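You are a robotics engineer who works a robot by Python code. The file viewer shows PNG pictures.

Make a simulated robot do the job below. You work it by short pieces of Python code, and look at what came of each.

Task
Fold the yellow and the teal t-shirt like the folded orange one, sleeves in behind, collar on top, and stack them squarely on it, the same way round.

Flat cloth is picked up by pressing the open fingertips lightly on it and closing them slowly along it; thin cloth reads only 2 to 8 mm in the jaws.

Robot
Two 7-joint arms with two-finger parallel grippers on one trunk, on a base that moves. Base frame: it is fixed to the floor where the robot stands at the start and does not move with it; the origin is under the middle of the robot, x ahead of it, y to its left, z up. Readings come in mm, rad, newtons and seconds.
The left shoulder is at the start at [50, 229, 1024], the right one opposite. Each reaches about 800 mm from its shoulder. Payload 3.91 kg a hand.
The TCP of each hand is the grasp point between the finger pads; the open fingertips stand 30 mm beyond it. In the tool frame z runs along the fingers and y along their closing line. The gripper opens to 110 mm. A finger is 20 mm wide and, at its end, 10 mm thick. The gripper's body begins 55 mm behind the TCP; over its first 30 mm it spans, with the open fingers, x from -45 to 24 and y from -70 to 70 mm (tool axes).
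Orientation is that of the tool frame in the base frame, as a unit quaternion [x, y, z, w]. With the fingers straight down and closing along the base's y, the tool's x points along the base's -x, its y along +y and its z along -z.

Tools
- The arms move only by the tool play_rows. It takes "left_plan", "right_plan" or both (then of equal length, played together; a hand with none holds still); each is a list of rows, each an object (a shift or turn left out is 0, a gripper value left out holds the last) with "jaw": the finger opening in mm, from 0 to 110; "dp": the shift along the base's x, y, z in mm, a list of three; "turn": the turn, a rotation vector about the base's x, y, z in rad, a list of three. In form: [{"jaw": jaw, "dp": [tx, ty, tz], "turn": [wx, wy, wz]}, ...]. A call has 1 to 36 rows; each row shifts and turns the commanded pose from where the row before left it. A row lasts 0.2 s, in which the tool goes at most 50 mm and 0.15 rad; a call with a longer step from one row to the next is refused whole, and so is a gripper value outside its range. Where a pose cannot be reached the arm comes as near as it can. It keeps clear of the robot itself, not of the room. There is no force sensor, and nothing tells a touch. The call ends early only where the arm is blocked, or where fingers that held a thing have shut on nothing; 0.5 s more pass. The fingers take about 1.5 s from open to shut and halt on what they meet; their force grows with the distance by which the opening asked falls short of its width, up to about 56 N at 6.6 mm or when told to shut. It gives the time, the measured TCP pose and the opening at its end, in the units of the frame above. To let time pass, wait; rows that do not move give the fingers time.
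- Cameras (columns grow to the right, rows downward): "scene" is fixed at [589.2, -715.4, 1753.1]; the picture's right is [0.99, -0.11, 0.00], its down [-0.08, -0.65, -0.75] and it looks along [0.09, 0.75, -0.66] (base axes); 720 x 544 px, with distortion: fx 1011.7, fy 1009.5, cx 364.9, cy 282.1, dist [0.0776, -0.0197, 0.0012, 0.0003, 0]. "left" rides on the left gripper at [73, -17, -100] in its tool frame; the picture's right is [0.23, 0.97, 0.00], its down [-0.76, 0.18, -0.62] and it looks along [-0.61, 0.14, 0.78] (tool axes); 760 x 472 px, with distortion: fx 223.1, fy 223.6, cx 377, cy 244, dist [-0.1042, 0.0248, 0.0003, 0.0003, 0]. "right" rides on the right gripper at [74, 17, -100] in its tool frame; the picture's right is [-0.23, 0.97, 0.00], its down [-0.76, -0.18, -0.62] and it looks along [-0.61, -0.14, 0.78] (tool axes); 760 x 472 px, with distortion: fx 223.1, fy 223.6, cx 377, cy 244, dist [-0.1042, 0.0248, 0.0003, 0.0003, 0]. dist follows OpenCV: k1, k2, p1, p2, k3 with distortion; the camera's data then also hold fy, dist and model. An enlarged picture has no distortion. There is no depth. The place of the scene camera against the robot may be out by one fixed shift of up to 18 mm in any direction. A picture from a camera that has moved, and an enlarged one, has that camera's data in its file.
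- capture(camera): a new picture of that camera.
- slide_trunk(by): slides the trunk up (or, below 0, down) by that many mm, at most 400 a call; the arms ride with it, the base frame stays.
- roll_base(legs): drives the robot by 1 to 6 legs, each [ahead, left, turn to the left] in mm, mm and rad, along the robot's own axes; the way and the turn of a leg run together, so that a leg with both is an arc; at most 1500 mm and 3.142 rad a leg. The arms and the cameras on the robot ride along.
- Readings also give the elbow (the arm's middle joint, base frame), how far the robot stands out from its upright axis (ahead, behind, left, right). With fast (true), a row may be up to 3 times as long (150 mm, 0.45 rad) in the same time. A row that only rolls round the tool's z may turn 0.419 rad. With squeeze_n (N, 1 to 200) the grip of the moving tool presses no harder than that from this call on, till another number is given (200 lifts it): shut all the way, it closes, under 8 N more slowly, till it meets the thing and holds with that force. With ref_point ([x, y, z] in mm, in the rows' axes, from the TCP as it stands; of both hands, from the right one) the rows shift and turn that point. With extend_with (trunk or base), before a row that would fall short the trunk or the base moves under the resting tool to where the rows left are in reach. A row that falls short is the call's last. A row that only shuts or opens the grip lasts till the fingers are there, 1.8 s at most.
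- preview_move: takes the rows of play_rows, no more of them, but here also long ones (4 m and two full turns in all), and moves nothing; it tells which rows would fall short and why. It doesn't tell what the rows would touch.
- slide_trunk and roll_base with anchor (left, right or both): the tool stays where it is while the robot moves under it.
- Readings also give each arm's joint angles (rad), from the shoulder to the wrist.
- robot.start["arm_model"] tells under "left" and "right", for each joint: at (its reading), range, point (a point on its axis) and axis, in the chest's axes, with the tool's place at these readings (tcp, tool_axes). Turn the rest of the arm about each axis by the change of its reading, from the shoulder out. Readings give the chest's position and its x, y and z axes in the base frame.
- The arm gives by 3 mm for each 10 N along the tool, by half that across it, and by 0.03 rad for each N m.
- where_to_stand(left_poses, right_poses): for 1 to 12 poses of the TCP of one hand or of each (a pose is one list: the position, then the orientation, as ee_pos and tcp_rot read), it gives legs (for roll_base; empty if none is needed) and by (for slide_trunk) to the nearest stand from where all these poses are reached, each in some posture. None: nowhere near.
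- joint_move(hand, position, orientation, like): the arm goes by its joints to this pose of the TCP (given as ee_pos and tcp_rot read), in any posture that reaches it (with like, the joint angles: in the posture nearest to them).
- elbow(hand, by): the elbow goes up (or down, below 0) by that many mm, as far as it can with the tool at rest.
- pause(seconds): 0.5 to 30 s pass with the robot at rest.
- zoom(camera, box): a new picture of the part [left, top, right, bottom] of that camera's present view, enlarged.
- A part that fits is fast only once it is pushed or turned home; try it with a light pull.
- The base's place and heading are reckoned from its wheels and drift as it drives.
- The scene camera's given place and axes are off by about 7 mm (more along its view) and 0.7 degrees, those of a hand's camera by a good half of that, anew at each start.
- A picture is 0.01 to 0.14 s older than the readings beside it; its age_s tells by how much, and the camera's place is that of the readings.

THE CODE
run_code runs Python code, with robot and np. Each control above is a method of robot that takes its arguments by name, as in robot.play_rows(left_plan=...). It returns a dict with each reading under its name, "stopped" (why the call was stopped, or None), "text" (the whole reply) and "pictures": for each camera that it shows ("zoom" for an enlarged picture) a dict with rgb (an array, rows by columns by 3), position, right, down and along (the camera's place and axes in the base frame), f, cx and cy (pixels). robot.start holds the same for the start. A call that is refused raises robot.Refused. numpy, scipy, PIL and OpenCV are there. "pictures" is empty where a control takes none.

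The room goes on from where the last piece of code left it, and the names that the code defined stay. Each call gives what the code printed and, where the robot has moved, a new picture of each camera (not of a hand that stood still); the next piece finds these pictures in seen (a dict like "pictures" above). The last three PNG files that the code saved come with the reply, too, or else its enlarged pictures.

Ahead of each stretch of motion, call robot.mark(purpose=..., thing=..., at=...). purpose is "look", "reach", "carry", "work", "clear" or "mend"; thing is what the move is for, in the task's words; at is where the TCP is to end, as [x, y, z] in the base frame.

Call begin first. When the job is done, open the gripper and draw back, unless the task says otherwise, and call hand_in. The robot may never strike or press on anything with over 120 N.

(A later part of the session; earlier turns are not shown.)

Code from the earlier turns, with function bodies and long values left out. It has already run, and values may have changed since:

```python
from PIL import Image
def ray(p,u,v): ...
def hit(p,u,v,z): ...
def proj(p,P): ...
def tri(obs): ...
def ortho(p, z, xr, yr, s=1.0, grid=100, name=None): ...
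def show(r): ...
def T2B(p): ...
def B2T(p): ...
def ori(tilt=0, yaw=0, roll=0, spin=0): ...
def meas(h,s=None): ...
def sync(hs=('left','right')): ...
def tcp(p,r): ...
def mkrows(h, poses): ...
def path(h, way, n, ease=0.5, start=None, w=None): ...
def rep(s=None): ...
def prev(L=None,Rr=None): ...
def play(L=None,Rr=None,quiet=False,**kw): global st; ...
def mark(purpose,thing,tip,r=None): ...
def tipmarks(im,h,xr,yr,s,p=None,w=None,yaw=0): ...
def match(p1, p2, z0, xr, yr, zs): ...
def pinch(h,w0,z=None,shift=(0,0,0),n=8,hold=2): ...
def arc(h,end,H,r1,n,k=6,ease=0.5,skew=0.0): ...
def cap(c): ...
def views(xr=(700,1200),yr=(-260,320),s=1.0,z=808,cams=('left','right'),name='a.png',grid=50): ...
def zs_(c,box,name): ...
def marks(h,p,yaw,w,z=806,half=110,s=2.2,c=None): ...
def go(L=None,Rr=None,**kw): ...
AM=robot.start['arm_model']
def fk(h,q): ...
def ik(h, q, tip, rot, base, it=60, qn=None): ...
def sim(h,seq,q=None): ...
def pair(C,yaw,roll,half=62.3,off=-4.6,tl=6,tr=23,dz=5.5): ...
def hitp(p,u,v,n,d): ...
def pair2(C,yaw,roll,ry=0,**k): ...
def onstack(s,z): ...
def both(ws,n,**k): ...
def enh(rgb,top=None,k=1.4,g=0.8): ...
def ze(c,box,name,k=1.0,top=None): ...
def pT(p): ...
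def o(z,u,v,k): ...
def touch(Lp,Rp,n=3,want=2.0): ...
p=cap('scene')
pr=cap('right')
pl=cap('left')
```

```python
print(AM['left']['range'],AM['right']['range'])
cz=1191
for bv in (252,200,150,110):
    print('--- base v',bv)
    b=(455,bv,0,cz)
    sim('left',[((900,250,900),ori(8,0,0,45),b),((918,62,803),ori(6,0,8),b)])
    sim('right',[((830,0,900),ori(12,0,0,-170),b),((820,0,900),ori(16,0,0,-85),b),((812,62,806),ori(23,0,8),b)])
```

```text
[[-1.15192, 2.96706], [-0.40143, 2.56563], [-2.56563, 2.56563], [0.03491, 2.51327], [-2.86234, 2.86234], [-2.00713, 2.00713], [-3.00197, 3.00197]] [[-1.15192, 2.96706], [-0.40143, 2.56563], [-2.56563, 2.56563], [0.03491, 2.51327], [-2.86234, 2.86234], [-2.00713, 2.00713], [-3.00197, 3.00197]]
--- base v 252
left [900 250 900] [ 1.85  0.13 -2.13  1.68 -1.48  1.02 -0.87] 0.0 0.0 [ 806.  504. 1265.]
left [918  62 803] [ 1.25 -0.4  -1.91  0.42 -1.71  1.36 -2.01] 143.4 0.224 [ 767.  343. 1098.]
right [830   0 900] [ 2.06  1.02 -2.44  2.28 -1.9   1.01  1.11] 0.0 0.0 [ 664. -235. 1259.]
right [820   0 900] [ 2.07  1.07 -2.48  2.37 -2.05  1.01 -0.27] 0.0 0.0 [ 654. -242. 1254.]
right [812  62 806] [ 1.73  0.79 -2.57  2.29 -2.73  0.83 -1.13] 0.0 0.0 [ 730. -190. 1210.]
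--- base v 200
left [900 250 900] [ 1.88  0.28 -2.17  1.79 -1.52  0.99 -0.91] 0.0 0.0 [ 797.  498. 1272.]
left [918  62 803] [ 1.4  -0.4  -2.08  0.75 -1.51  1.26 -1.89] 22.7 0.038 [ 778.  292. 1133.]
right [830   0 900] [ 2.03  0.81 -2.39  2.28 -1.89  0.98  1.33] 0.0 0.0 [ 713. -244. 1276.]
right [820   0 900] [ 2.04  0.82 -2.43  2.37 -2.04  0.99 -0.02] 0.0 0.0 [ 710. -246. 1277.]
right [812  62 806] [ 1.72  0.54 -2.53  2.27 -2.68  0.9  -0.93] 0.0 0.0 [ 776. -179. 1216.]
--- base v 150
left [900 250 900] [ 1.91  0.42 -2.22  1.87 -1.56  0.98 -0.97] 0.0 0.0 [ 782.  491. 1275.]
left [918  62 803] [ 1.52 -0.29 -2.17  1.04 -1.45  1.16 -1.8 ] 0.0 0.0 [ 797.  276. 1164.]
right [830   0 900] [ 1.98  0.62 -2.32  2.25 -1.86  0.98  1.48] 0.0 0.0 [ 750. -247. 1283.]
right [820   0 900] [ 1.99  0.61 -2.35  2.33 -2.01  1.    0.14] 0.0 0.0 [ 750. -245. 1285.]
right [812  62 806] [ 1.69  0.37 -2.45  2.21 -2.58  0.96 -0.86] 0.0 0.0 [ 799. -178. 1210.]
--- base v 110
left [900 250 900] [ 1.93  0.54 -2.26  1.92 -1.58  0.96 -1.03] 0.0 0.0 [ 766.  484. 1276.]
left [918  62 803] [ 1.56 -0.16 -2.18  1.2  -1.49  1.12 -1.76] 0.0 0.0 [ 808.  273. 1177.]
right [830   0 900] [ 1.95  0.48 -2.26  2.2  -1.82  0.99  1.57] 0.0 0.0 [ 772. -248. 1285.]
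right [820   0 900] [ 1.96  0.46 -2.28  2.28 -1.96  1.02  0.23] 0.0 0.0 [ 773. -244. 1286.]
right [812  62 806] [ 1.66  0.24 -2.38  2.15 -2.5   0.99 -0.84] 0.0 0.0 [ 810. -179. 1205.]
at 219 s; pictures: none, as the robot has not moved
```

```python
cz=1191
def chain(h,seq):
    sim(h,seq)
for ls in (180,0):
  print('=== left spin',ls)
  tl=2 if ls else 6; tr=10 if ls else 23
  b1=(455,130,0,cz);b2=(455,400,0,cz);b3=(455,290,0,cz);b4=(363,-384,0,1300)
  sim('left',[((900,250,900),ori(5,0,0,(92+ls)/2),b1),((921,62,803),ori(tl,0,8,ls),b1),((921,250,960),ori(tl,0,0,ls),b1),((921,250,960),ori(tl,0,0,ls),b2),((921,455,835),ori(tl,0,-22,ls),b2),((921,500,840),ori(tl,0,-22,ls),b2),
     ((930,275,803),ori(tl,0,17,ls),b3),((930,275,1080),ori(tl,0,0,ls),b3),((880,330,1100),ori(tl,45,0,ls),b3),((850,-290,1130),ori(tl,85,0,ls),b4),((730,-280,900),ori(tl,85,-30,ls),b4)])
  sim('right',[((830,0,900),ori(12,0,0,-170),b1),((820,0,900),ori(12,0,0,-85),b1),((806,62,806),ori(tr,0,8),b1),((806,250,960),ori(tr,0,0),b1),((806,250,960),ori(tr,0,0),b2),((806,455,835),ori(tr,0,-22),b2),((806,500,840),ori(tr,0,-22),b2),
     ((806,275,806),ori(tr,0,17),b3),((806,275,1080),ori(tr,0,0),b3),((790,240,1100),ori(tr,45,0),b3),((840,-415,1130),ori(tr,85,0),b4),((720,-405,900),ori(tr,85,-30),b4)])
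```

```text
=== left spin 180
left [900 250 900] [ 1.91  0.47 -2.24  1.86 -1.48  0.99  0.51] 0.0 0.0 [ 776.  485. 1275.]
left [921  62 803] [ 1.53 -0.24 -2.18  1.03 -1.37  1.16  1.25] 0.0 0.0 [ 801.  269. 1166.]
left [921 250 960] [ 2.    0.47 -2.17  1.74 -1.26  1.12  1.1 ] 0.0 0.0 [ 768.  485. 1299.]
left [921 250 960] [ 1.83 -0.33 -2.04  0.98 -1.07  1.27  1.18] 0.0 0.0 [ 785.  511. 1256.]
left [921 455 835] [ 1.71  0.43 -2.27  1.64 -1.22  0.57  0.93] 0.0 0.0 [ 792.  746. 1218.]
left [921 500 840] [ 1.76  0.54 -2.34  1.68 -1.14  0.57  0.79] 0.0 0.0 [ 777.  775. 1230.]
left [930 275 803] [ 1.53 -0.2  -2.21  1.04 -1.41  1.28  1.24] 0.0 0.0 [ 805.  440. 1167.]
left [ 930  275 1080] [ 2.11  0.11 -1.97  1.38 -1.    1.37  1.11] 0.0 0.0 [ 775.  533. 1344.]
left [ 880  330 1100] [ 2.24  0.29 -1.99  1.68 -0.97  1.37  1.97] 0.0 0.0 [ 746.  591. 1373.]
left [ 850 -290 1130] [ 2.07  0.35 -2.11  1.56 -1.1   1.29  2.49] 0.0 0.0 [ 679.  -64. 1433.]
left [ 730 -280  900] [ 0.76  0.67 -1.55  2.18 -2.86  1.5   3.  ] 5.7 0.033 [ 590.   21. 1115.]
right [830   0 900] [ 1.97  0.55 -2.29  2.22 -1.84  0.99  1.53] 0.0 0.0 [ 761. -247. 1284.]
right [820   0 900] [ 1.98  0.54 -2.3   2.26 -1.86  0.99  0.08] 0.0 0.0 [ 761. -247. 1287.]
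right [806  62 806] [ 1.72  0.34 -2.38  2.1  -2.15  0.78 -1.15] 0.0 0.0 [ 801. -189. 1222.]
right [806 250 960] [ 1.96 -0.18 -1.93  1.68 -1.38  1.15 -1.36] 0.0 0.0 [ 786.  -24. 1300.]
right [806 250 960] [ 2.12  0.69 -2.22  2.34 -1.63  1.09 -1.57] 0.0 0.0 [ 723.  -15. 1311.]
right [806 455 835] [ 1.62 -0.32 -2.13  1.48 -1.55  1.41 -1.33] 0.0 0.0 [ 794.  284. 1196.]
right [806 500 840] [ 1.54 -0.4  -2.05  1.29 -1.58  1.52 -1.39] 6.0 0.013 [ 783.  308. 1172.]
right [806 275 806] [ 1.66  0.31 -2.31  2.05 -2.24  0.68 -1.1 ] 0.0 0.0 [ 805.  -19. 1204.]
right [ 806  275 1080] [ 2.28  0.3  -1.88  2.03 -1.16  1.24 -1.55] 0.0 0.0 [ 739.  -12. 1382.]
right [ 790  240 1100] [ 2.33  0.52 -1.88  2.15 -1.08  1.19 -2.44] 0.0 0.0 [ 712.  -77. 1377.]
right [ 840 -415 1130] [ 1.57  0.41 -1.43  1.59 -1.51  1.55 -3.  ] 0.2 0.44 [ 705. -720. 1303.]
right [ 720 -405  900] [ 1.52  0.12 -2.34  2.09 -2.61  1.21 -2.17] 0.0 0.0 [ 721. -637. 1272.]
=== left spin 0
left [900 250 900] [ 1.91  0.47 -2.24  1.86 -1.48  0.99 -1.06] 0.0 0.0 [ 776.  485. 1275.]
left [921  62 803] [ 1.54 -0.23 -2.18  1.11 -1.46  1.14 -1.79] 0.0 0.0 [ 803.  274. 1170.]
left [921 250 960] [ 2.01  0.49 -2.17  1.81 -1.36  1.09 -1.96] 0.0 0.0 [ 764.  490. 1301.]
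left [921 250 960] [ 1.85 -0.31 -2.03  1.06 -1.16  1.22 -1.88] 0.0 0.0 [ 785.  516. 1262.]
left [921 455 835] [ 1.72  0.44 -2.29  1.7  -1.38  0.52 -2.07] 0.0 0.0 [ 790.  749. 1221.]
left [921 500 840] [ 1.77  0.55 -2.35  1.74 -1.3   0.5  -2.22] 0.0 0.0 [ 774.  780. 1232.]
left [930 275 803] [ 1.54 -0.19 -2.21  1.12 -1.49  1.25 -1.8 ] 0.0 0.0 [ 806.  445. 1171.]
left [ 930  275 1080] [ 2.12  0.13 -1.96  1.45 -1.08  1.33 -1.96] 0.0 0.0 [ 773.  540. 1347.]
left [ 880  330 1100] [ 2.25  0.27 -1.97  1.7  -1.03  1.39 -1.12] 0.0 0.0 [ 747.  585. 1375.]
left [ 850 -290 1130] [ 2.06  0.31 -2.1   1.54 -1.13  1.34 -0.62] 0.0 0.0 [ 683.  -76. 1433.]
left [ 730 -280  900] [ 1.57  0.28 -2.41  2.16 -2.59  1.26  0.61] 0.0 0.0 [ 714.  -82. 1284.]
right [830   0 900] [ 1.97  0.55 -2.29  2.22 -1.84  0.99  1.53] 0.0 0.0 [ 761. -247. 1284.]
right [820   0 900] [ 1.98  0.54 -2.3   2.26 -1.86  0.99  0.08] 0.0 0.0 [ 761. -247. 1287.]
right [806  62 806] [ 1.67  0.3  -2.41  2.2  -2.55  0.99 -0.83] 0.0 0.0 [ 805. -178. 1205.]
right [806 250 960] [ 1.95 -0.22 -1.91  1.8  -1.67  1.25 -1.1 ] 0.0 0.0 [ 784.  -12. 1295.]
right [806 250 960] [ 2.11  0.68 -2.25  2.5  -2.    1.14 -1.27] 0.0 0.0 [ 726.  -13. 1309.]
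right [806 455 835] [ 1.59 -0.35 -2.14  1.57 -1.77  1.5  -1.08] 0.0 0.0 [ 791.  293. 1185.]
right [806 500 840] [ 1.46 -0.4  -2.03  1.39 -1.85  1.63 -1.18] 8.7 0.019 [ 781.  309. 1152.]
right [806 275 806] [ 1.6   0.27 -2.35  2.14 -2.65  0.91 -0.8 ] 0.0 0.0 [ 808.   -9. 1187.]
right [ 806  275 1080] [ 2.29  0.28 -1.84  2.18 -1.41  1.26 -1.31] 0.0 0.0 [ 736.   -6. 1387.]
right [ 790  240 1100] [ 2.35  0.65 -1.88  2.33 -1.3   1.03 -2.3 ] 0.0 0.0 [ 693. -112. 1367.]
right [ 840 -415 1130] [ 1.45  0.54 -1.31  1.69 -1.51  1.4  -3.  ] 0.3 0.497 [ 687. -757. 1272.]
right [ 720 -405  900] [ 1.49  0.26 -2.4   2.14 -2.86  1.11 -1.99] 11.0 0.065 [ 714. -678. 1262.]
at 219 s; pictures: none, as the robot has not moved
```

```python
mark('reach','teal t-shirt hem',(921,60,850),ori(2,0,8))
st=robot.roll_base(legs=[[0,-132,0]]);sync();rep()
L=path('left',[((905,220,895),ori(6,0,2,60),40),((918,150,885),ori(4,0,5,25)),((921,60,850),ori(2,0,8,0))],35,ease=0.2,w=[1/3,2/3,1])
Rr=path('right',[((825,-60,890),ori(10,0,0,-170),40),((810,-10,880),ori(13,0,4,-85)),((806,58,853),ori(16,0,8,0))],35,ease=0.2,w=[1/3,2/3,1])
prev(L,Rr)
```

```text
t 220.7 stopped None chest [ 455.  123. 1192.]
left tip [879.6 250.2 899.8] err [0. 0. 0.] rot err [0. 0. 0.] w 40.3 elb [ 767.  516. 1231.] q [1.758, 0.625, -2.04, 1.995, -1.724, 1.154, -0.134]
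right tip [859.1 -90.7 889.5] err [0. 0. 0.] rot err [0. 0. 0.] w 39.8 elb [ 684. -351. 1127.] q [1.22, 0.958, -1.447, 2.08, -1.918, 1.475, 2.429]
left_plan 35 max step 8.3 0.059
right_plan 35 max step 6.0 0.142
every row is in reach
at 221 s; pictures: scene, right, left
```

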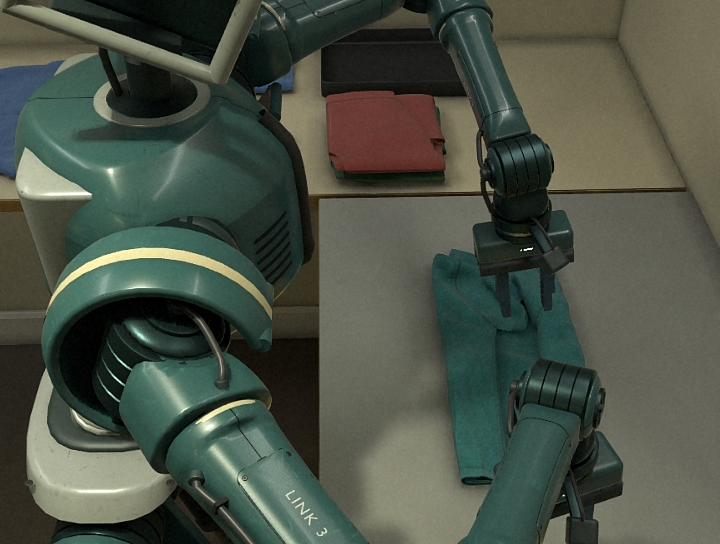

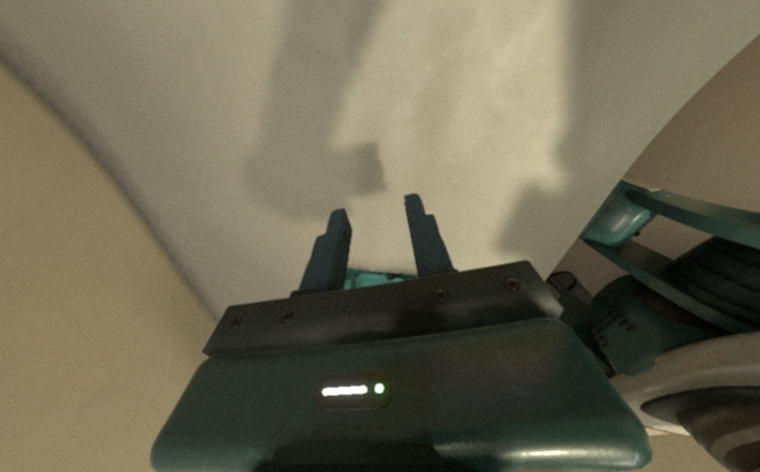

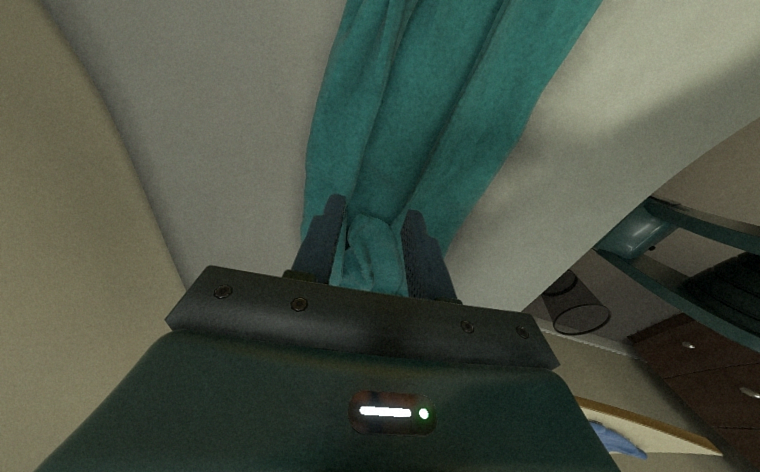

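```python
zc=ze('scene',[420,230,600,366],'z1.png')
play(L,Rr)
a=marks('left',(921,60,803),0,40,z=806);b=marks('right',(806,58,806),0,40,z=810)
Image.fromarray(np.hstack([a,b])).save('a.png')
```

```text
t 228.2 stopped None chest [ 455.  123. 1192.]
left tip [920.5  59.5 849.6] err [-0.5 -0.5 -0.4] rot err [ 0.1 -0.3  0.1] w 40.3 elb [ 811.  290. 1176.] q [1.543, -0.131, -1.977, 1.157, -1.51, 1.318, -1.838]
right tip [806.2  57.9 853. ] err [ 0.2 -0.1 -0. ] rot err [ 0.  -0.1  0.1] w 39.8 elb [ 781. -246. 1184.] q [1.576, 0.513, -2.079, 2.225, -2.231, 1.108, -1.253]
at 228 s; pictures: scene, right, left, z1.png, a.png
```

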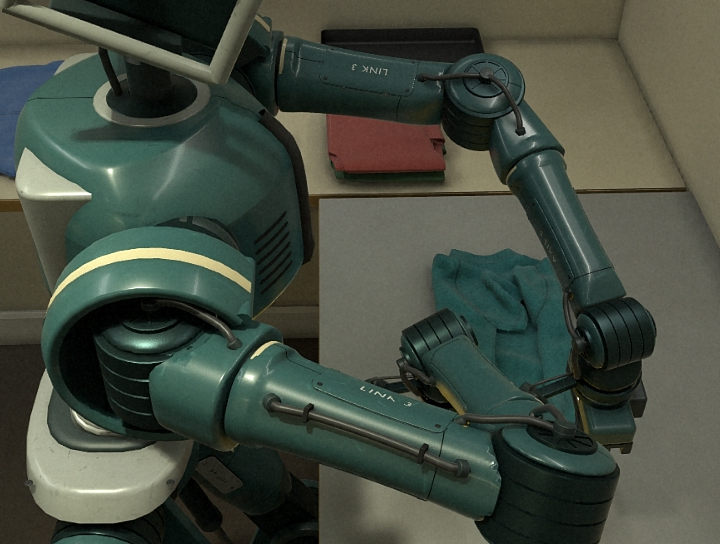

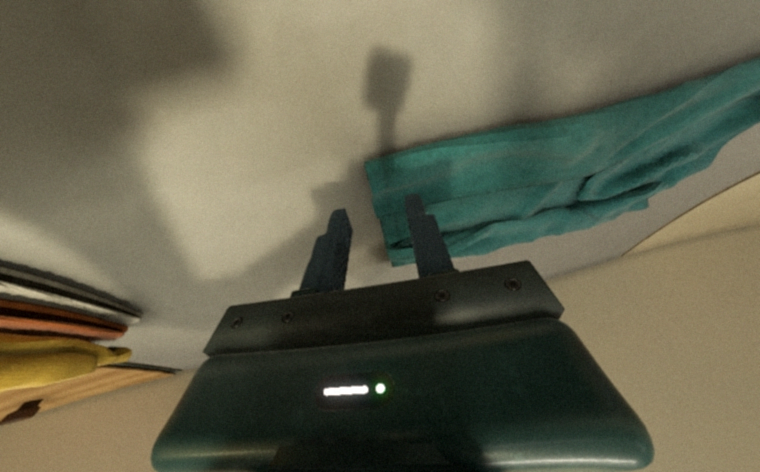

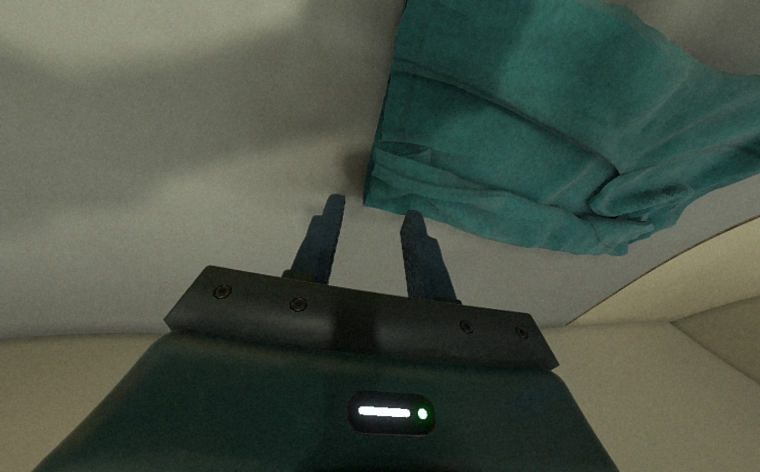

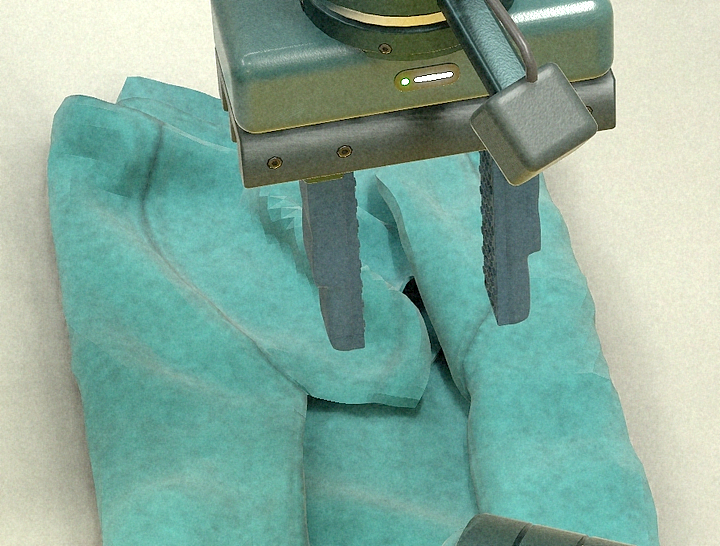

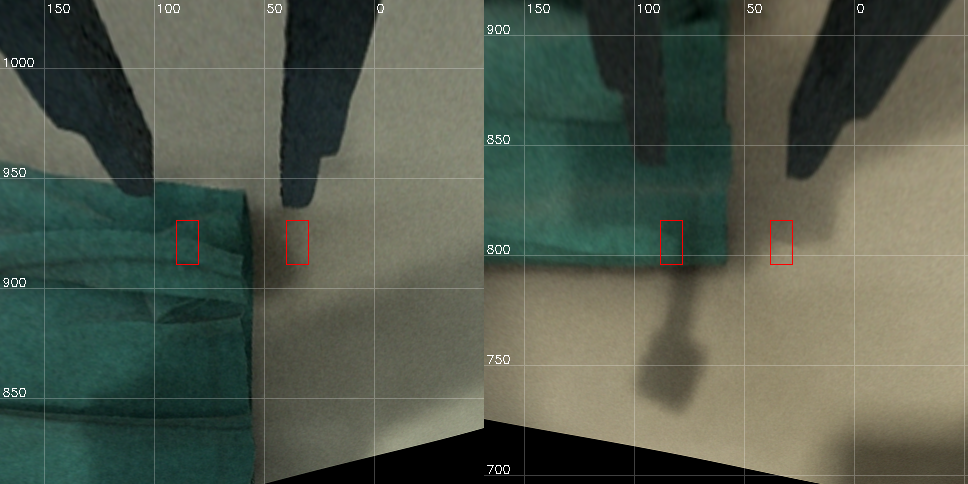

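```python
mark('reach','teal t-shirt hem',(925,65,804),ori(2,0,8))
e=touch(((925,65,804),ori(2,0,8)),((812,63,809),ori(16,0,8)),n=5)
rep()
zl=ze('left',[290,140,470,270],'z1.png');zr=ze('right',[290,140,470,270],'z2.png')
```

```text
give {'left': np.float64(0.2), 'right': np.float64(-0.2)}
t 229.5 stopped None chest [ 455.  122. 1192.]
left tip [924.6  64.5 804.2] err [-0.4 -0.5  0.2] rot err [ 0.1 -0.3  0.2] w 40.3 elb [ 807.  284. 1147.] q [1.45, -0.152, -2.023, 1.07, -1.552, 1.255, -1.871]
right tip [811.6  62.8 808.8] err [-0.4 -0.2 -0.2] rot err [ 0.1 -0.1 -0. ] w 39.8 elb [ 784. -235. 1153.] q [1.471, 0.471, -2.117, 2.119, -2.332, 1.065, -1.243]
at 230 s; pictures: scene, right, left, z1.png, z2.png
```

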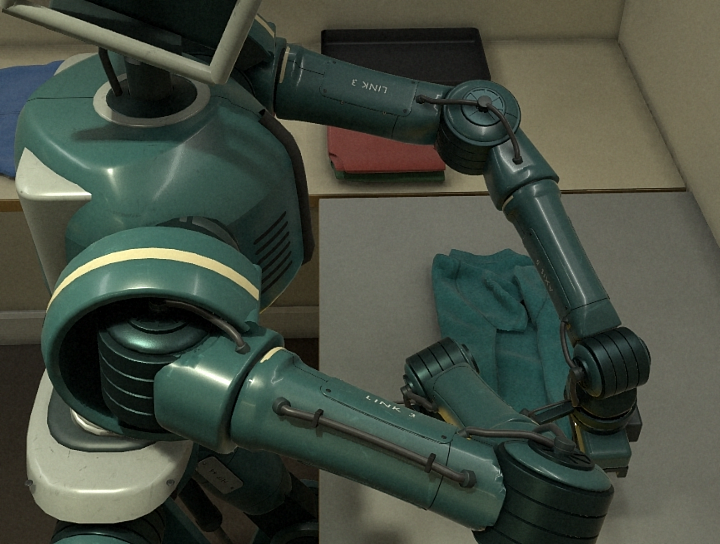

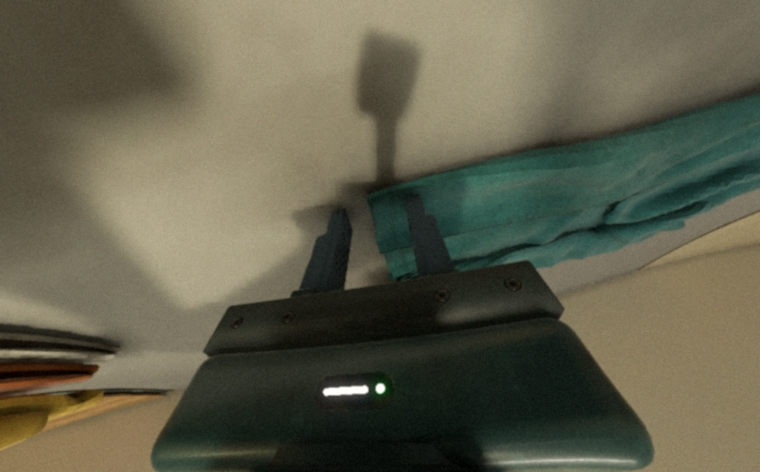

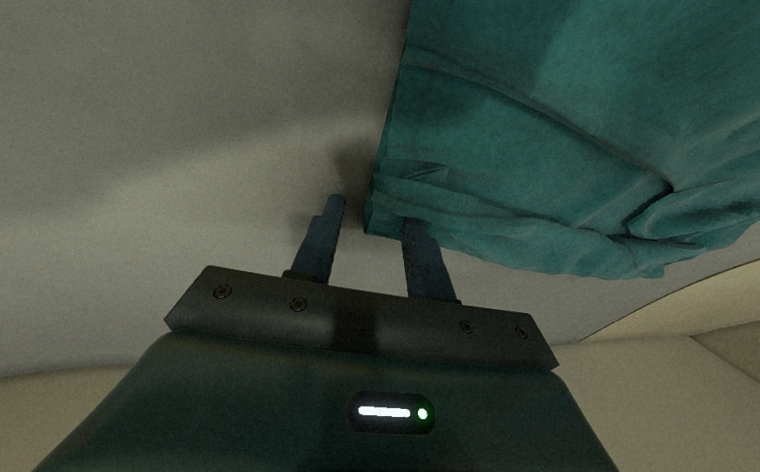

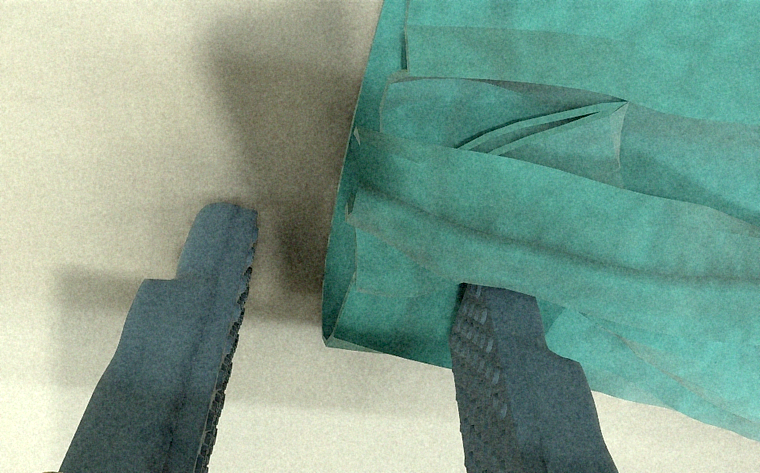

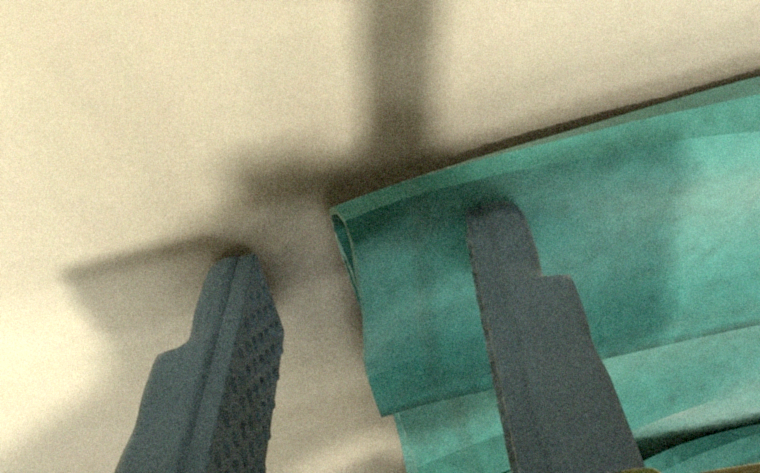

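```python
e=touch(((925,65,799.5),ori(2,0,8)),((812,63,805),ori(16,0,8)),n=2)
rep()
zl=ze('left',[290,140,470,270],'z1.png');zr=ze('right',[290,140,470,270],'z2.png')
```

```text
give {'left': np.float64(3.8), 'right': np.float64(3.1)}
t 230.1 stopped None chest [ 454.  123. 1192.]
left tip [924.6  64.2 803.3] err [-0.4 -0.8  3.8] rot err [-0.1 -0.3  0.2] w 40.0 elb [ 806.  284. 1146.] q [1.445, -0.152, -2.023, 1.065, -1.553, 1.251, -1.873]
right tip [811.6  62.8 808.1] err [-0.4 -0.2  3.1] rot err [ 0.1 -0.3 -0. ] w 39.8 elb [ 784. -235. 1153.] q [1.468, 0.469, -2.117, 2.117, -2.337, 1.066, -1.241]
at 230 s; pictures: scene, z1.png, z2.png
```

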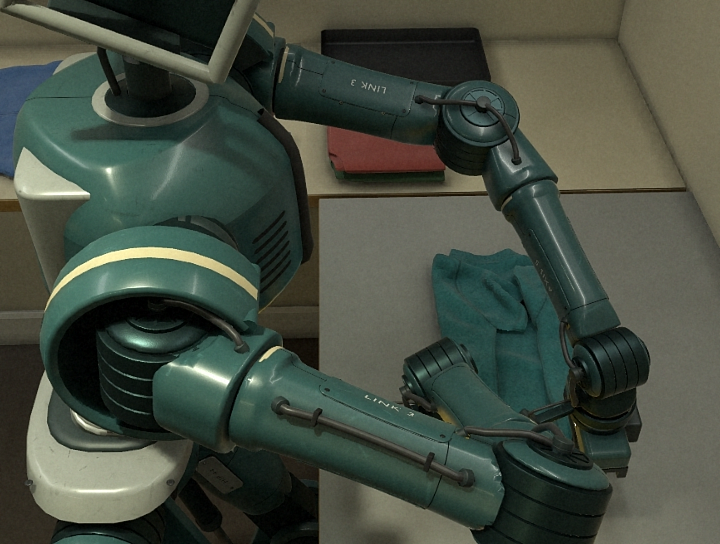

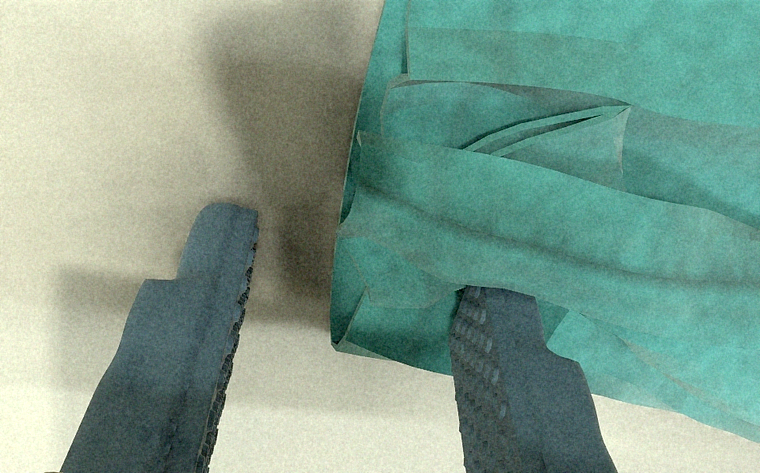

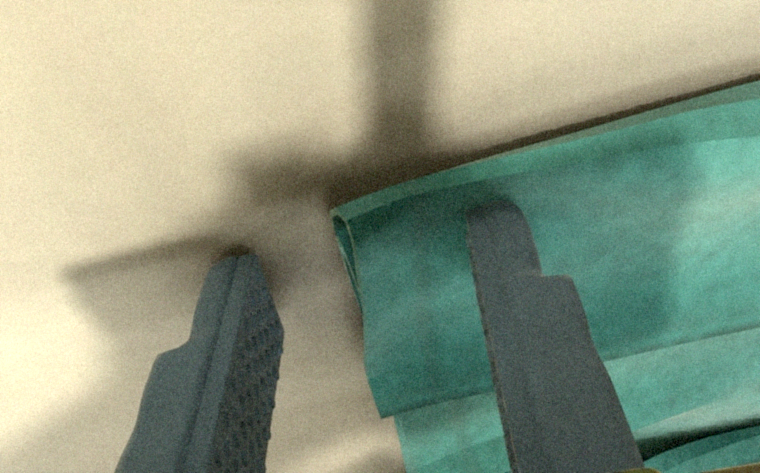

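```python
mark('work','teal t-shirt hem',(925,82,801),ori(2,0,8))
go(pinch('left',40,800.5,(0,17,0),8),pinch('right',40,805.5,(0,17,0),8))
zl=ze('left',[290,140,470,270],'z1.png');zr=ze('right',[290,140,470,270],'z2.png')
```

```text
t 232.4 stopped None chest [ 455.  122. 1192.]
left tip [924.7  81.4 801.8] err [-0.3 -0.6  1.3] rot err [-0.1  0.1 -0. ] w 3.6 elb [ 810.  301. 1148.] q [1.457, -0.096, -2.026, 1.127, -1.56, 1.239, -1.871]
right tip [812.4  79.5 807.8] err [ 0.4 -0.5  2.3] rot err [ 0.1 -0.4  0.1] w 3.8 elb [ 789. -218. 1149.] q [1.456, 0.415, -2.096, 2.087, -2.323, 1.086, -1.225]
at 232 s; pictures: scene, right, left, z1.png, z2.png
```

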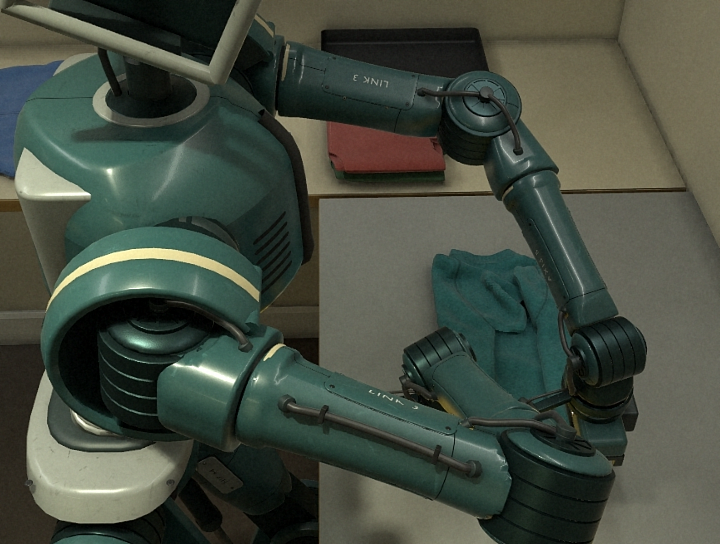

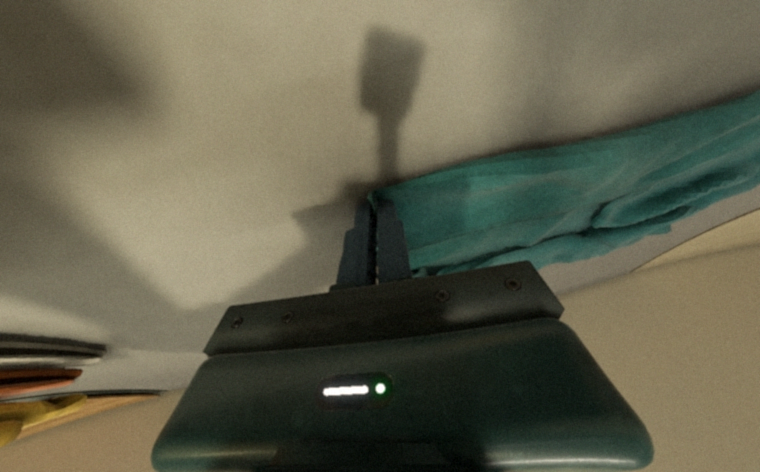

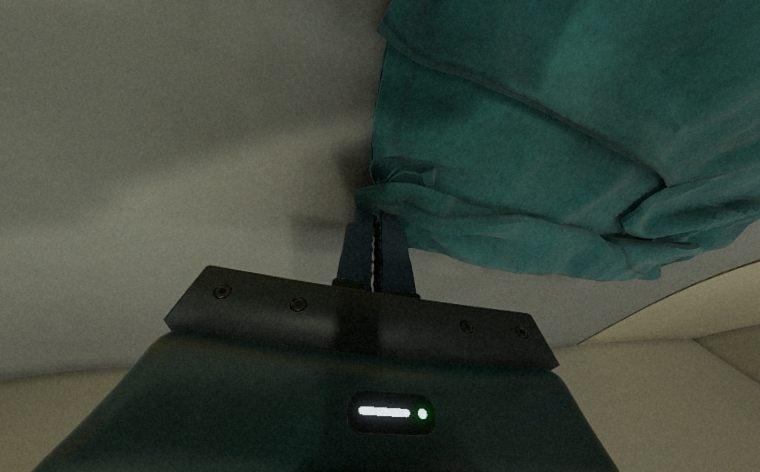

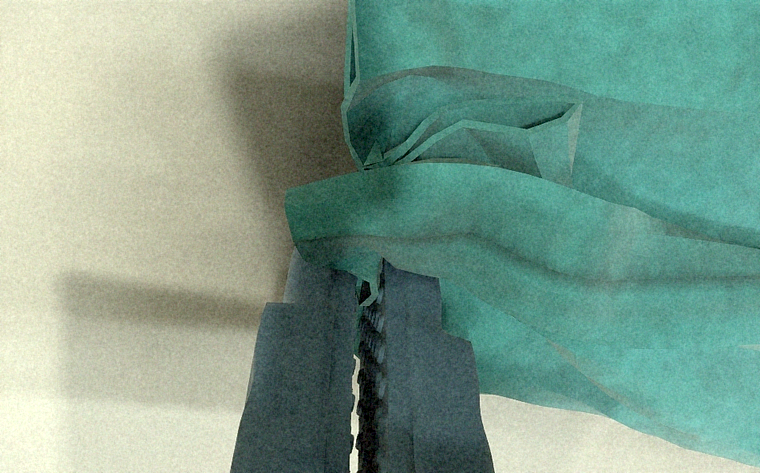

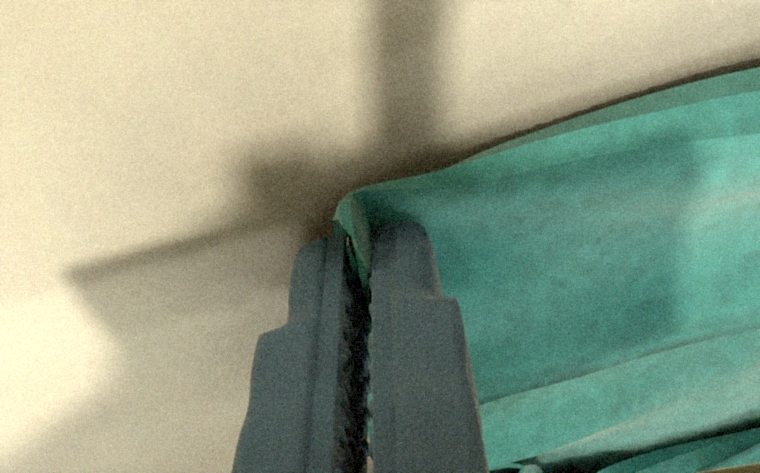

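```python
mark('work','teal t-shirt half-fold',(927,262,950),ori(2,0,0))
L=path('left',[((925,135,865),ori(2,0,6)),((926,200,922),ori(2,0,3)),((927,262,950),ori(2,0,0))],14,ease=0.7)
Rr=path('right',[((812,133,871),ori(16,0,6)),((813,198,928),ori(16,0,3)),((814,260,956),ori(16,0,0))],14,ease=0.7)
go(L,Rr)
```

```text
t 235.6 stopped None chest [ 455.  122. 1191.]
left tip [927.  261.3 950.4] err [ 0.  -0.7  0.4] rot err [-0.  -0.1  0.1] w 3.4 elb [ 767.  510. 1245.] q [1.803, 0.607, -1.941, 1.749, -1.456, 1.292, -2.035]
right tip [814.4 259.  956.2] err [ 0.4 -1.   0.2] rot err [-0.  -0.2 -0.3] w 3.6 elb [ 804.  -32. 1220.] q [1.677, -0.188, -1.728, 1.646, -1.754, 1.463, -1.288]
at 236 s; pictures: scene, right, left
```

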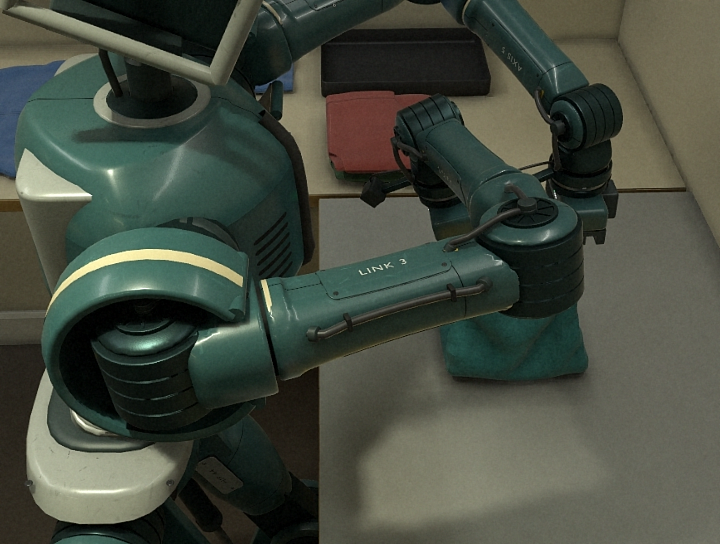

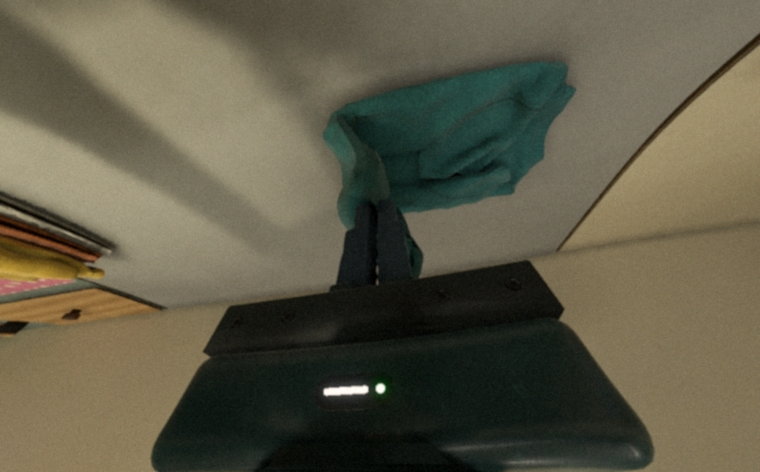

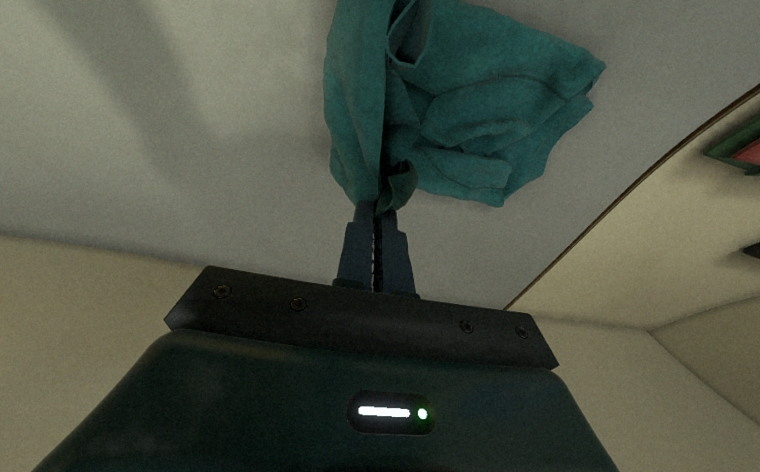

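```python
print(st['text'])
print([k for k in st.keys()])
print(robot.start['text'][:1500])
```

```text
time: 235.6
left_ee_pos: [943.5, 188.4, 980.4]
left_tcp_rot: [0.038, 0.999, -0.001, 0.018]
left_width: 3.4
left_joint angles: [1.803, 0.607, -1.941, 1.749, -1.456, 1.292, -2.035]
left_elbow: [804.9, 449.0, 1245.0]
right_ee_pos: [823.8, 195.5, 985.0]
right_tcp_rot: [0.041, 0.989, -0.006, 0.141]
right_width: 3.6
right_joint angles: [1.677, -0.188, -1.728, 1.646, -1.754, 1.463, -1.288]
right_elbow: [799.1, -95.0, 1220.0]
left joints allow a turn about the tool's z of: [0.873, -5.236]
right joints allow a turn about the tool's z of: [4.538, -1.571]
trunk travel left (down, up): [-412.0, 91.0]
robot x, y, heading: [462.0, 83.8, -0.091]
stands out: [520.0, 300.0, 460.0, 300.0]
chest position: [463.4, 86.3, 1191.4]
chest axes: [[0.9963, -0.0859, -0.0001], [0.0859, 0.9963, 0.0004], [0.0001, -0.0004, 1.0]]
['stopped', 'text', 'time', 'left_ee_pos', 'left_tcp_rot', 'left_width', 'left_joint angles', 'left_elbow', 'right_ee_pos', 'right_tcp_rot', 'right_width', 'right_joint angles', 'right_elbow', "left joints allow a turn about the tool's z of", "right joints allow a turn about the tool's z of", 'trunk travel left (down, up)', 'robot x, y, heading', 'stands out', 'chest position', 'chest axes', 'pictures']
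time: 0.0
left_ee_pos: [392.9, 251.5, 1089.3]
left_tcp_rot: [0.002, 1.0, -0.002, -0.002]
left_width: 110.0
left_joint angles: [2.646, 0.806, -2.175, 1.721, -0.859, 1.731, -2.395]
left_elbow: [168.1, 441.1, 1217.9]
right_ee_pos: [403.0, -107.2, 1102.4]
right_tcp_rot: [0.003, 1.0, 0.003, 0.001]
right_width: 110.0
right_joint angles: [2.414, 0.483, -1.84, 1.576, -0.836, 1.721, -2.087]
right_elbow: [243.0, -356.0, 1233.0]
trunk travel left (down, up): [-244.0, 259.0]
robot x, y, heading: [0.4, 4.7, 0.0]
stands out: [450.0, 300.0, 520.0, 420.0]
chest position: [0.0, 0.0, 1024.3]
chest axes: [[1.0, 0.0, 0.0], [0.0, 1.0, 0.0], [0.0, 0.0, 1.0]]
at 236 s; pictures: none, as the robot has not moved
```

```python
ps=robot.start['pictures'];print(ps.keys())
Image.fromarray(enh(ps['left']['rgb'],None,1.0)).resize((1520,944),Image.LANCZOS).save('l.png')
for bu,bv,cz in ((455,300,1191),(455,330,1191),(455,300,1120),(420,300,1140),(455,270,1110)):
    b=(bu,bv,0,cz);b0=(455,122,0,1191)
    print('--',b)
    sim('right',[((814,260,956),ori(16,0,0),b0),((814,260,956),ori(16,0,0),b),((818,440,840),ori(16,0,-12),b),((818,490,845),ori(16,0,-5),b)])
```

```text
dict_keys(['scene', 'right', 'left'])
-- (455, 300, 0, 1191)
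right [814 260 956] [ 1.95 -0.25 -1.94  1.65 -1.49  1.17 -1.27] 0.0 0.0 [ 782.  -11. 1295.]
right [814 260 956] [ 2.04  0.28 -2.07  2.2  -1.69  1.1  -1.24] 0.0 0.0 [7.800e+02 1.000e+00 1.318e+03]
right [818 440 840] [ 1.54 -0.4  -2.03  1.32 -1.72  1.39 -1.31] 9.2 0.019 [ 783.  209. 1173.]
right [818 490 845] [ 1.44 -0.4  -1.92  1.22 -1.85  1.39 -1.37] 27.4 0.051 [ 780.  209. 1148.]
-- (455, 330, 0, 1191)
right [814 260 956] [ 1.95 -0.25 -1.94  1.65 -1.49  1.17 -1.27] 0.0 0.0 [ 782.  -11. 1295.]
right [814 260 956] [ 2.05  0.39 -2.11  2.26 -1.73  1.1  -1.28] 0.0 0.0 [ 770.    0. 1318.]
right [818 440 840] [ 1.64 -0.37 -2.11  1.45 -1.66  1.3  -1.26] 0.0 0.0 [ 788.  229. 1200.]
right [818 490 845] [ 1.6  -0.4  -2.05  1.36 -1.71  1.25 -1.29] 4.1 0.008 [ 784.  238. 1189.]
-- (455, 300, 0, 1120)
right [814 260 956] [ 1.95 -0.25 -1.94  1.65 -1.49  1.17 -1.27] 0.0 0.0 [ 782.  -11. 1295.]
right [814 260 956] [ 2.19  0.34 -1.96  2.19 -1.46  1.17 -1.38] 0.0 0.0 [ 753.  -16. 1286.]
right [818 440 840] [ 1.78 -0.4  -1.98  1.4  -1.52  1.39 -1.33] 4.5 0.01 [ 779.  209. 1170.]
right [818 490 845] [ 1.68 -0.4  -1.88  1.3  -1.64  1.39 -1.36] 22.1 0.044 [ 782.  210. 1144.]
-- (420, 300, 0, 1140)
right [814 260 956] [ 1.95 -0.25 -1.94  1.65 -1.49  1.17 -1.27] 0.0 0.0 [ 782.  -11. 1295.]
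right [814 260 956] [ 2.13  0.33 -2.02  2.09 -1.51  1.14 -1.46] 0.0 0.0 [ 729.  -13. 1290.]
right [818 440 840] [ 1.71 -0.4  -2.02  1.28 -1.55  1.36 -1.43] 4.6 0.01 [ 747.  209. 1169.]
right [818 490 845] [ 1.61 -0.4  -1.91  1.17 -1.68  1.36 -1.47] 23.9 0.045 [ 748.  210. 1144.]
-- (455, 270, 0, 1110)
right [814 260 956] [ 1.95 -0.25 -1.94  1.65 -1.49  1.17 -1.27] 0.0 0.0 [ 782.  -11. 1295.]
right [814 260 956] [ 2.19  0.25 -1.92  2.11 -1.4   1.19 -1.37] 0.0 0.0 [ 757.  -18. 1281.]
right [818 440 840] [ 1.68 -0.4  -1.87  1.27 -1.61  1.52 -1.38] 31.3 0.064 [ 782.  180. 1134.]
right [818 490 845] [ 1.59 -0.4  -1.78  1.17 -1.73  1.5  -1.42] 61.7 0.115 [ 783.  180. 1112.]
at 236 s; pictures: l.png
```

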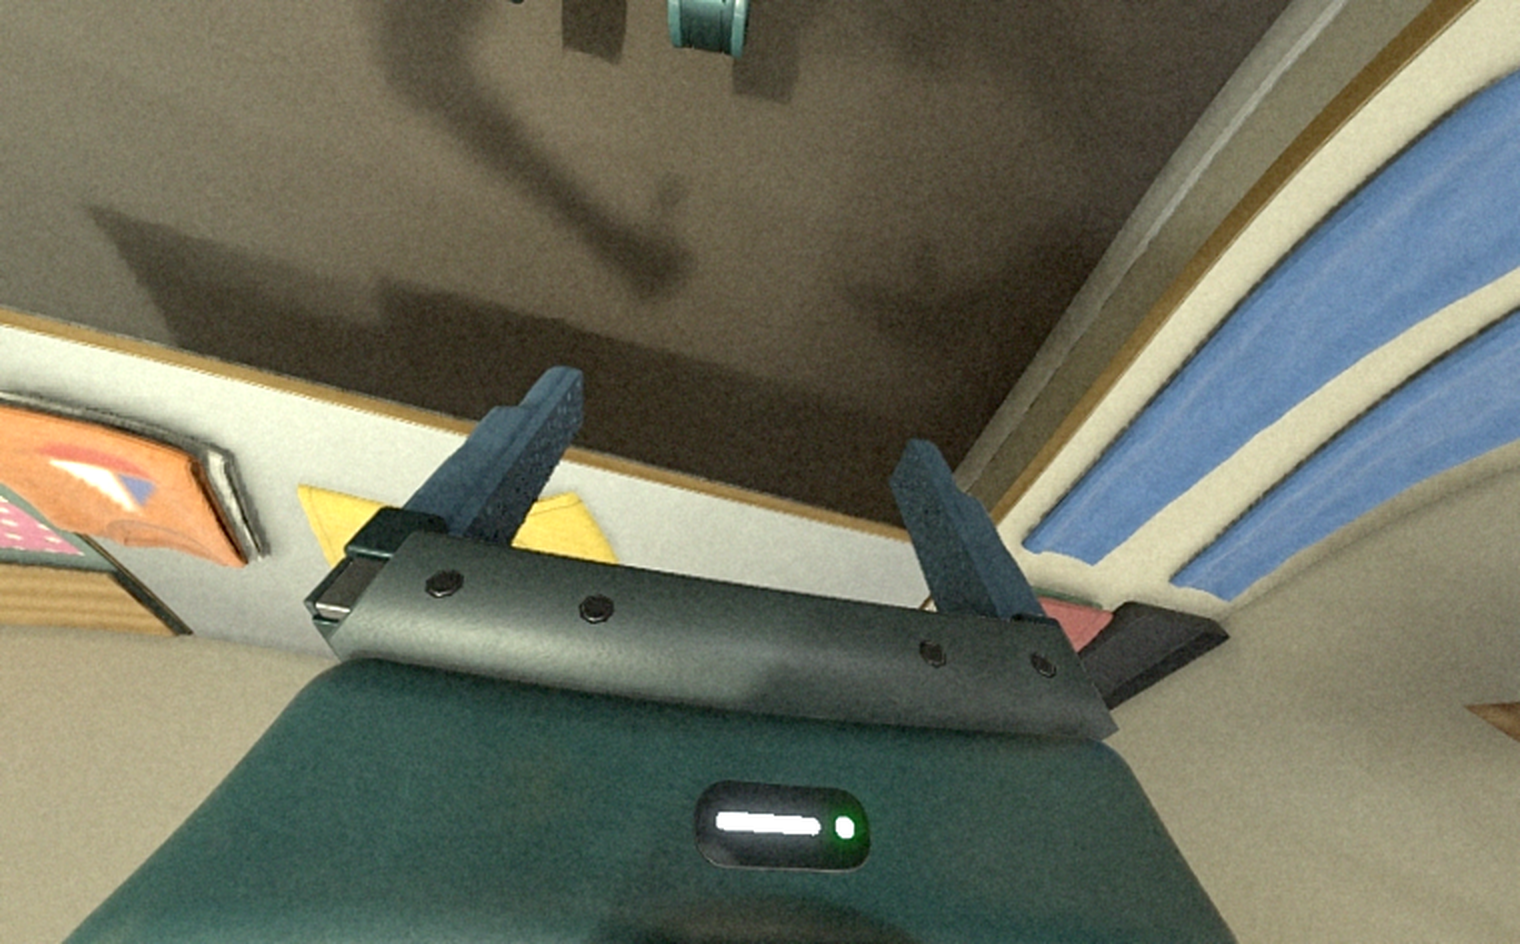

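```python
mark('work','teal t-shirt half-fold',(927,262,950),ori(2,0,0))
st=robot.roll_base(legs=[[0,250,0]],anchor='both');print(st['stopped']);rep();sync()
views(xr=(720,1020),yr=(170,550),s=1.7,z=812,cams=('left','right'),name='a.png')
views(xr=(720,1020),yr=(170,550),s=1.7,z=812,cams=('scene',),name='b.png')
```

```text
None
t 241.2 stopped None chest [ 458.  376. 1193.]
left tip [926.  259.3 949.6] err [-1.  -2.7 -0.4] rot err [ 0.1  0.1 -0.5] w 3.4 elb [ 814.  536. 1224.] q [1.691, -0.141, -1.829, 1.15, -1.379, 1.363, -1.869]
right tip [814.  259.3 955.4] err [ 0.  -0.7 -0.6] rot err [-0.1 -0.  -0.9] w 3.6 elb [ 754.  -32. 1235.] q [1.759, 0.656, -1.862, 2.335, -1.866, 1.374, -1.428]
at 241 s; pictures: scene, a.png, b.png
```

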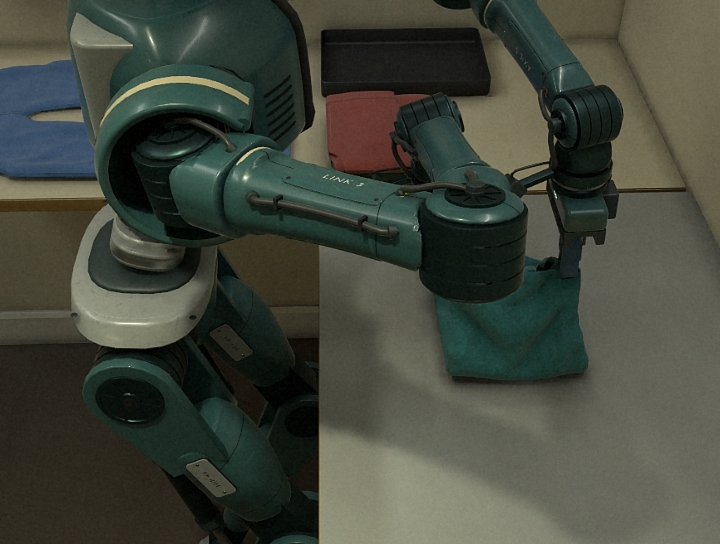

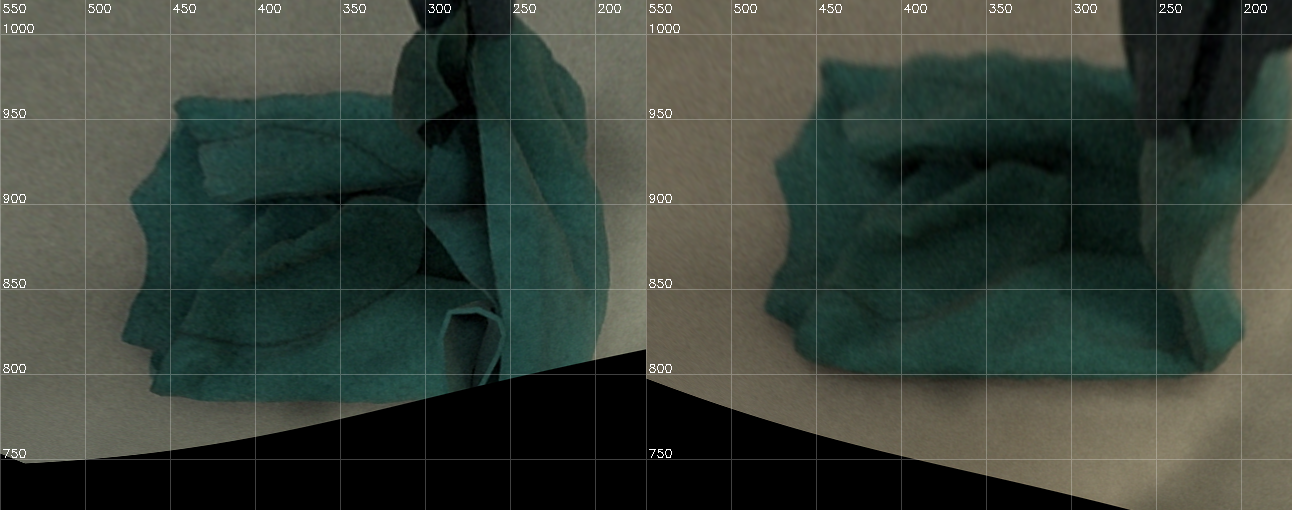

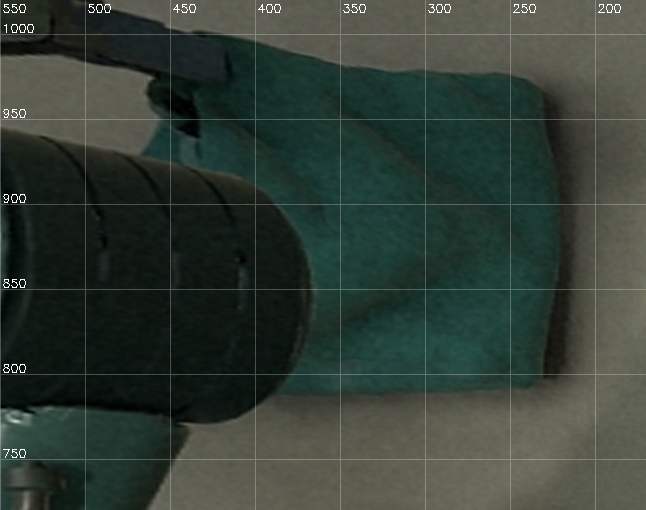

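```python
mark('work','teal t-shirt half-fold',(934,415,845),ori(2,0,-16))
L=path('left',[((929,325,930),ori(2,0,-6)),((932,380,888),ori(2,0,-12)),((934,415,846),ori(2,0,-16))],12,ease=0.8)
Rr=path('right',[((817,325,936),ori(16,0,-6)),((820,380,894),ori(16,0,-12)),((822,415,852),ori(16,0,-16))],12,ease=0.8)
go(L,Rr)
views(xr=(720,1020),yr=(170,550),s=1.7,z=815,cams=('left','right'),name='a.png')
views(xr=(720,1020),yr=(170,550),s=1.7,z=815,cams=('scene',),name='b.png')
```

```text
t 244.1 stopped None chest [ 458.  377. 1193.]
left tip [934.2 415.5 846.3] err [0.2 0.5 0.3] rot err [0.1 0.2 0.1] w 3.1 elb [ 797.  725. 1164.] q [1.489, 0.48, -1.892, 1.592, -1.553, 0.951, -2.035]
right tip [821.7 414.9 852.2] err [-0.3 -0.1  0.2] rot err [-0.   0.2  0. ] w 3.6 elb [ 808.  200. 1169.] q [1.518, -0.136, -1.967, 1.658, -1.857, 1.532, -1.26]
at 244 s; pictures: scene, right, left, a.png, b.png
```

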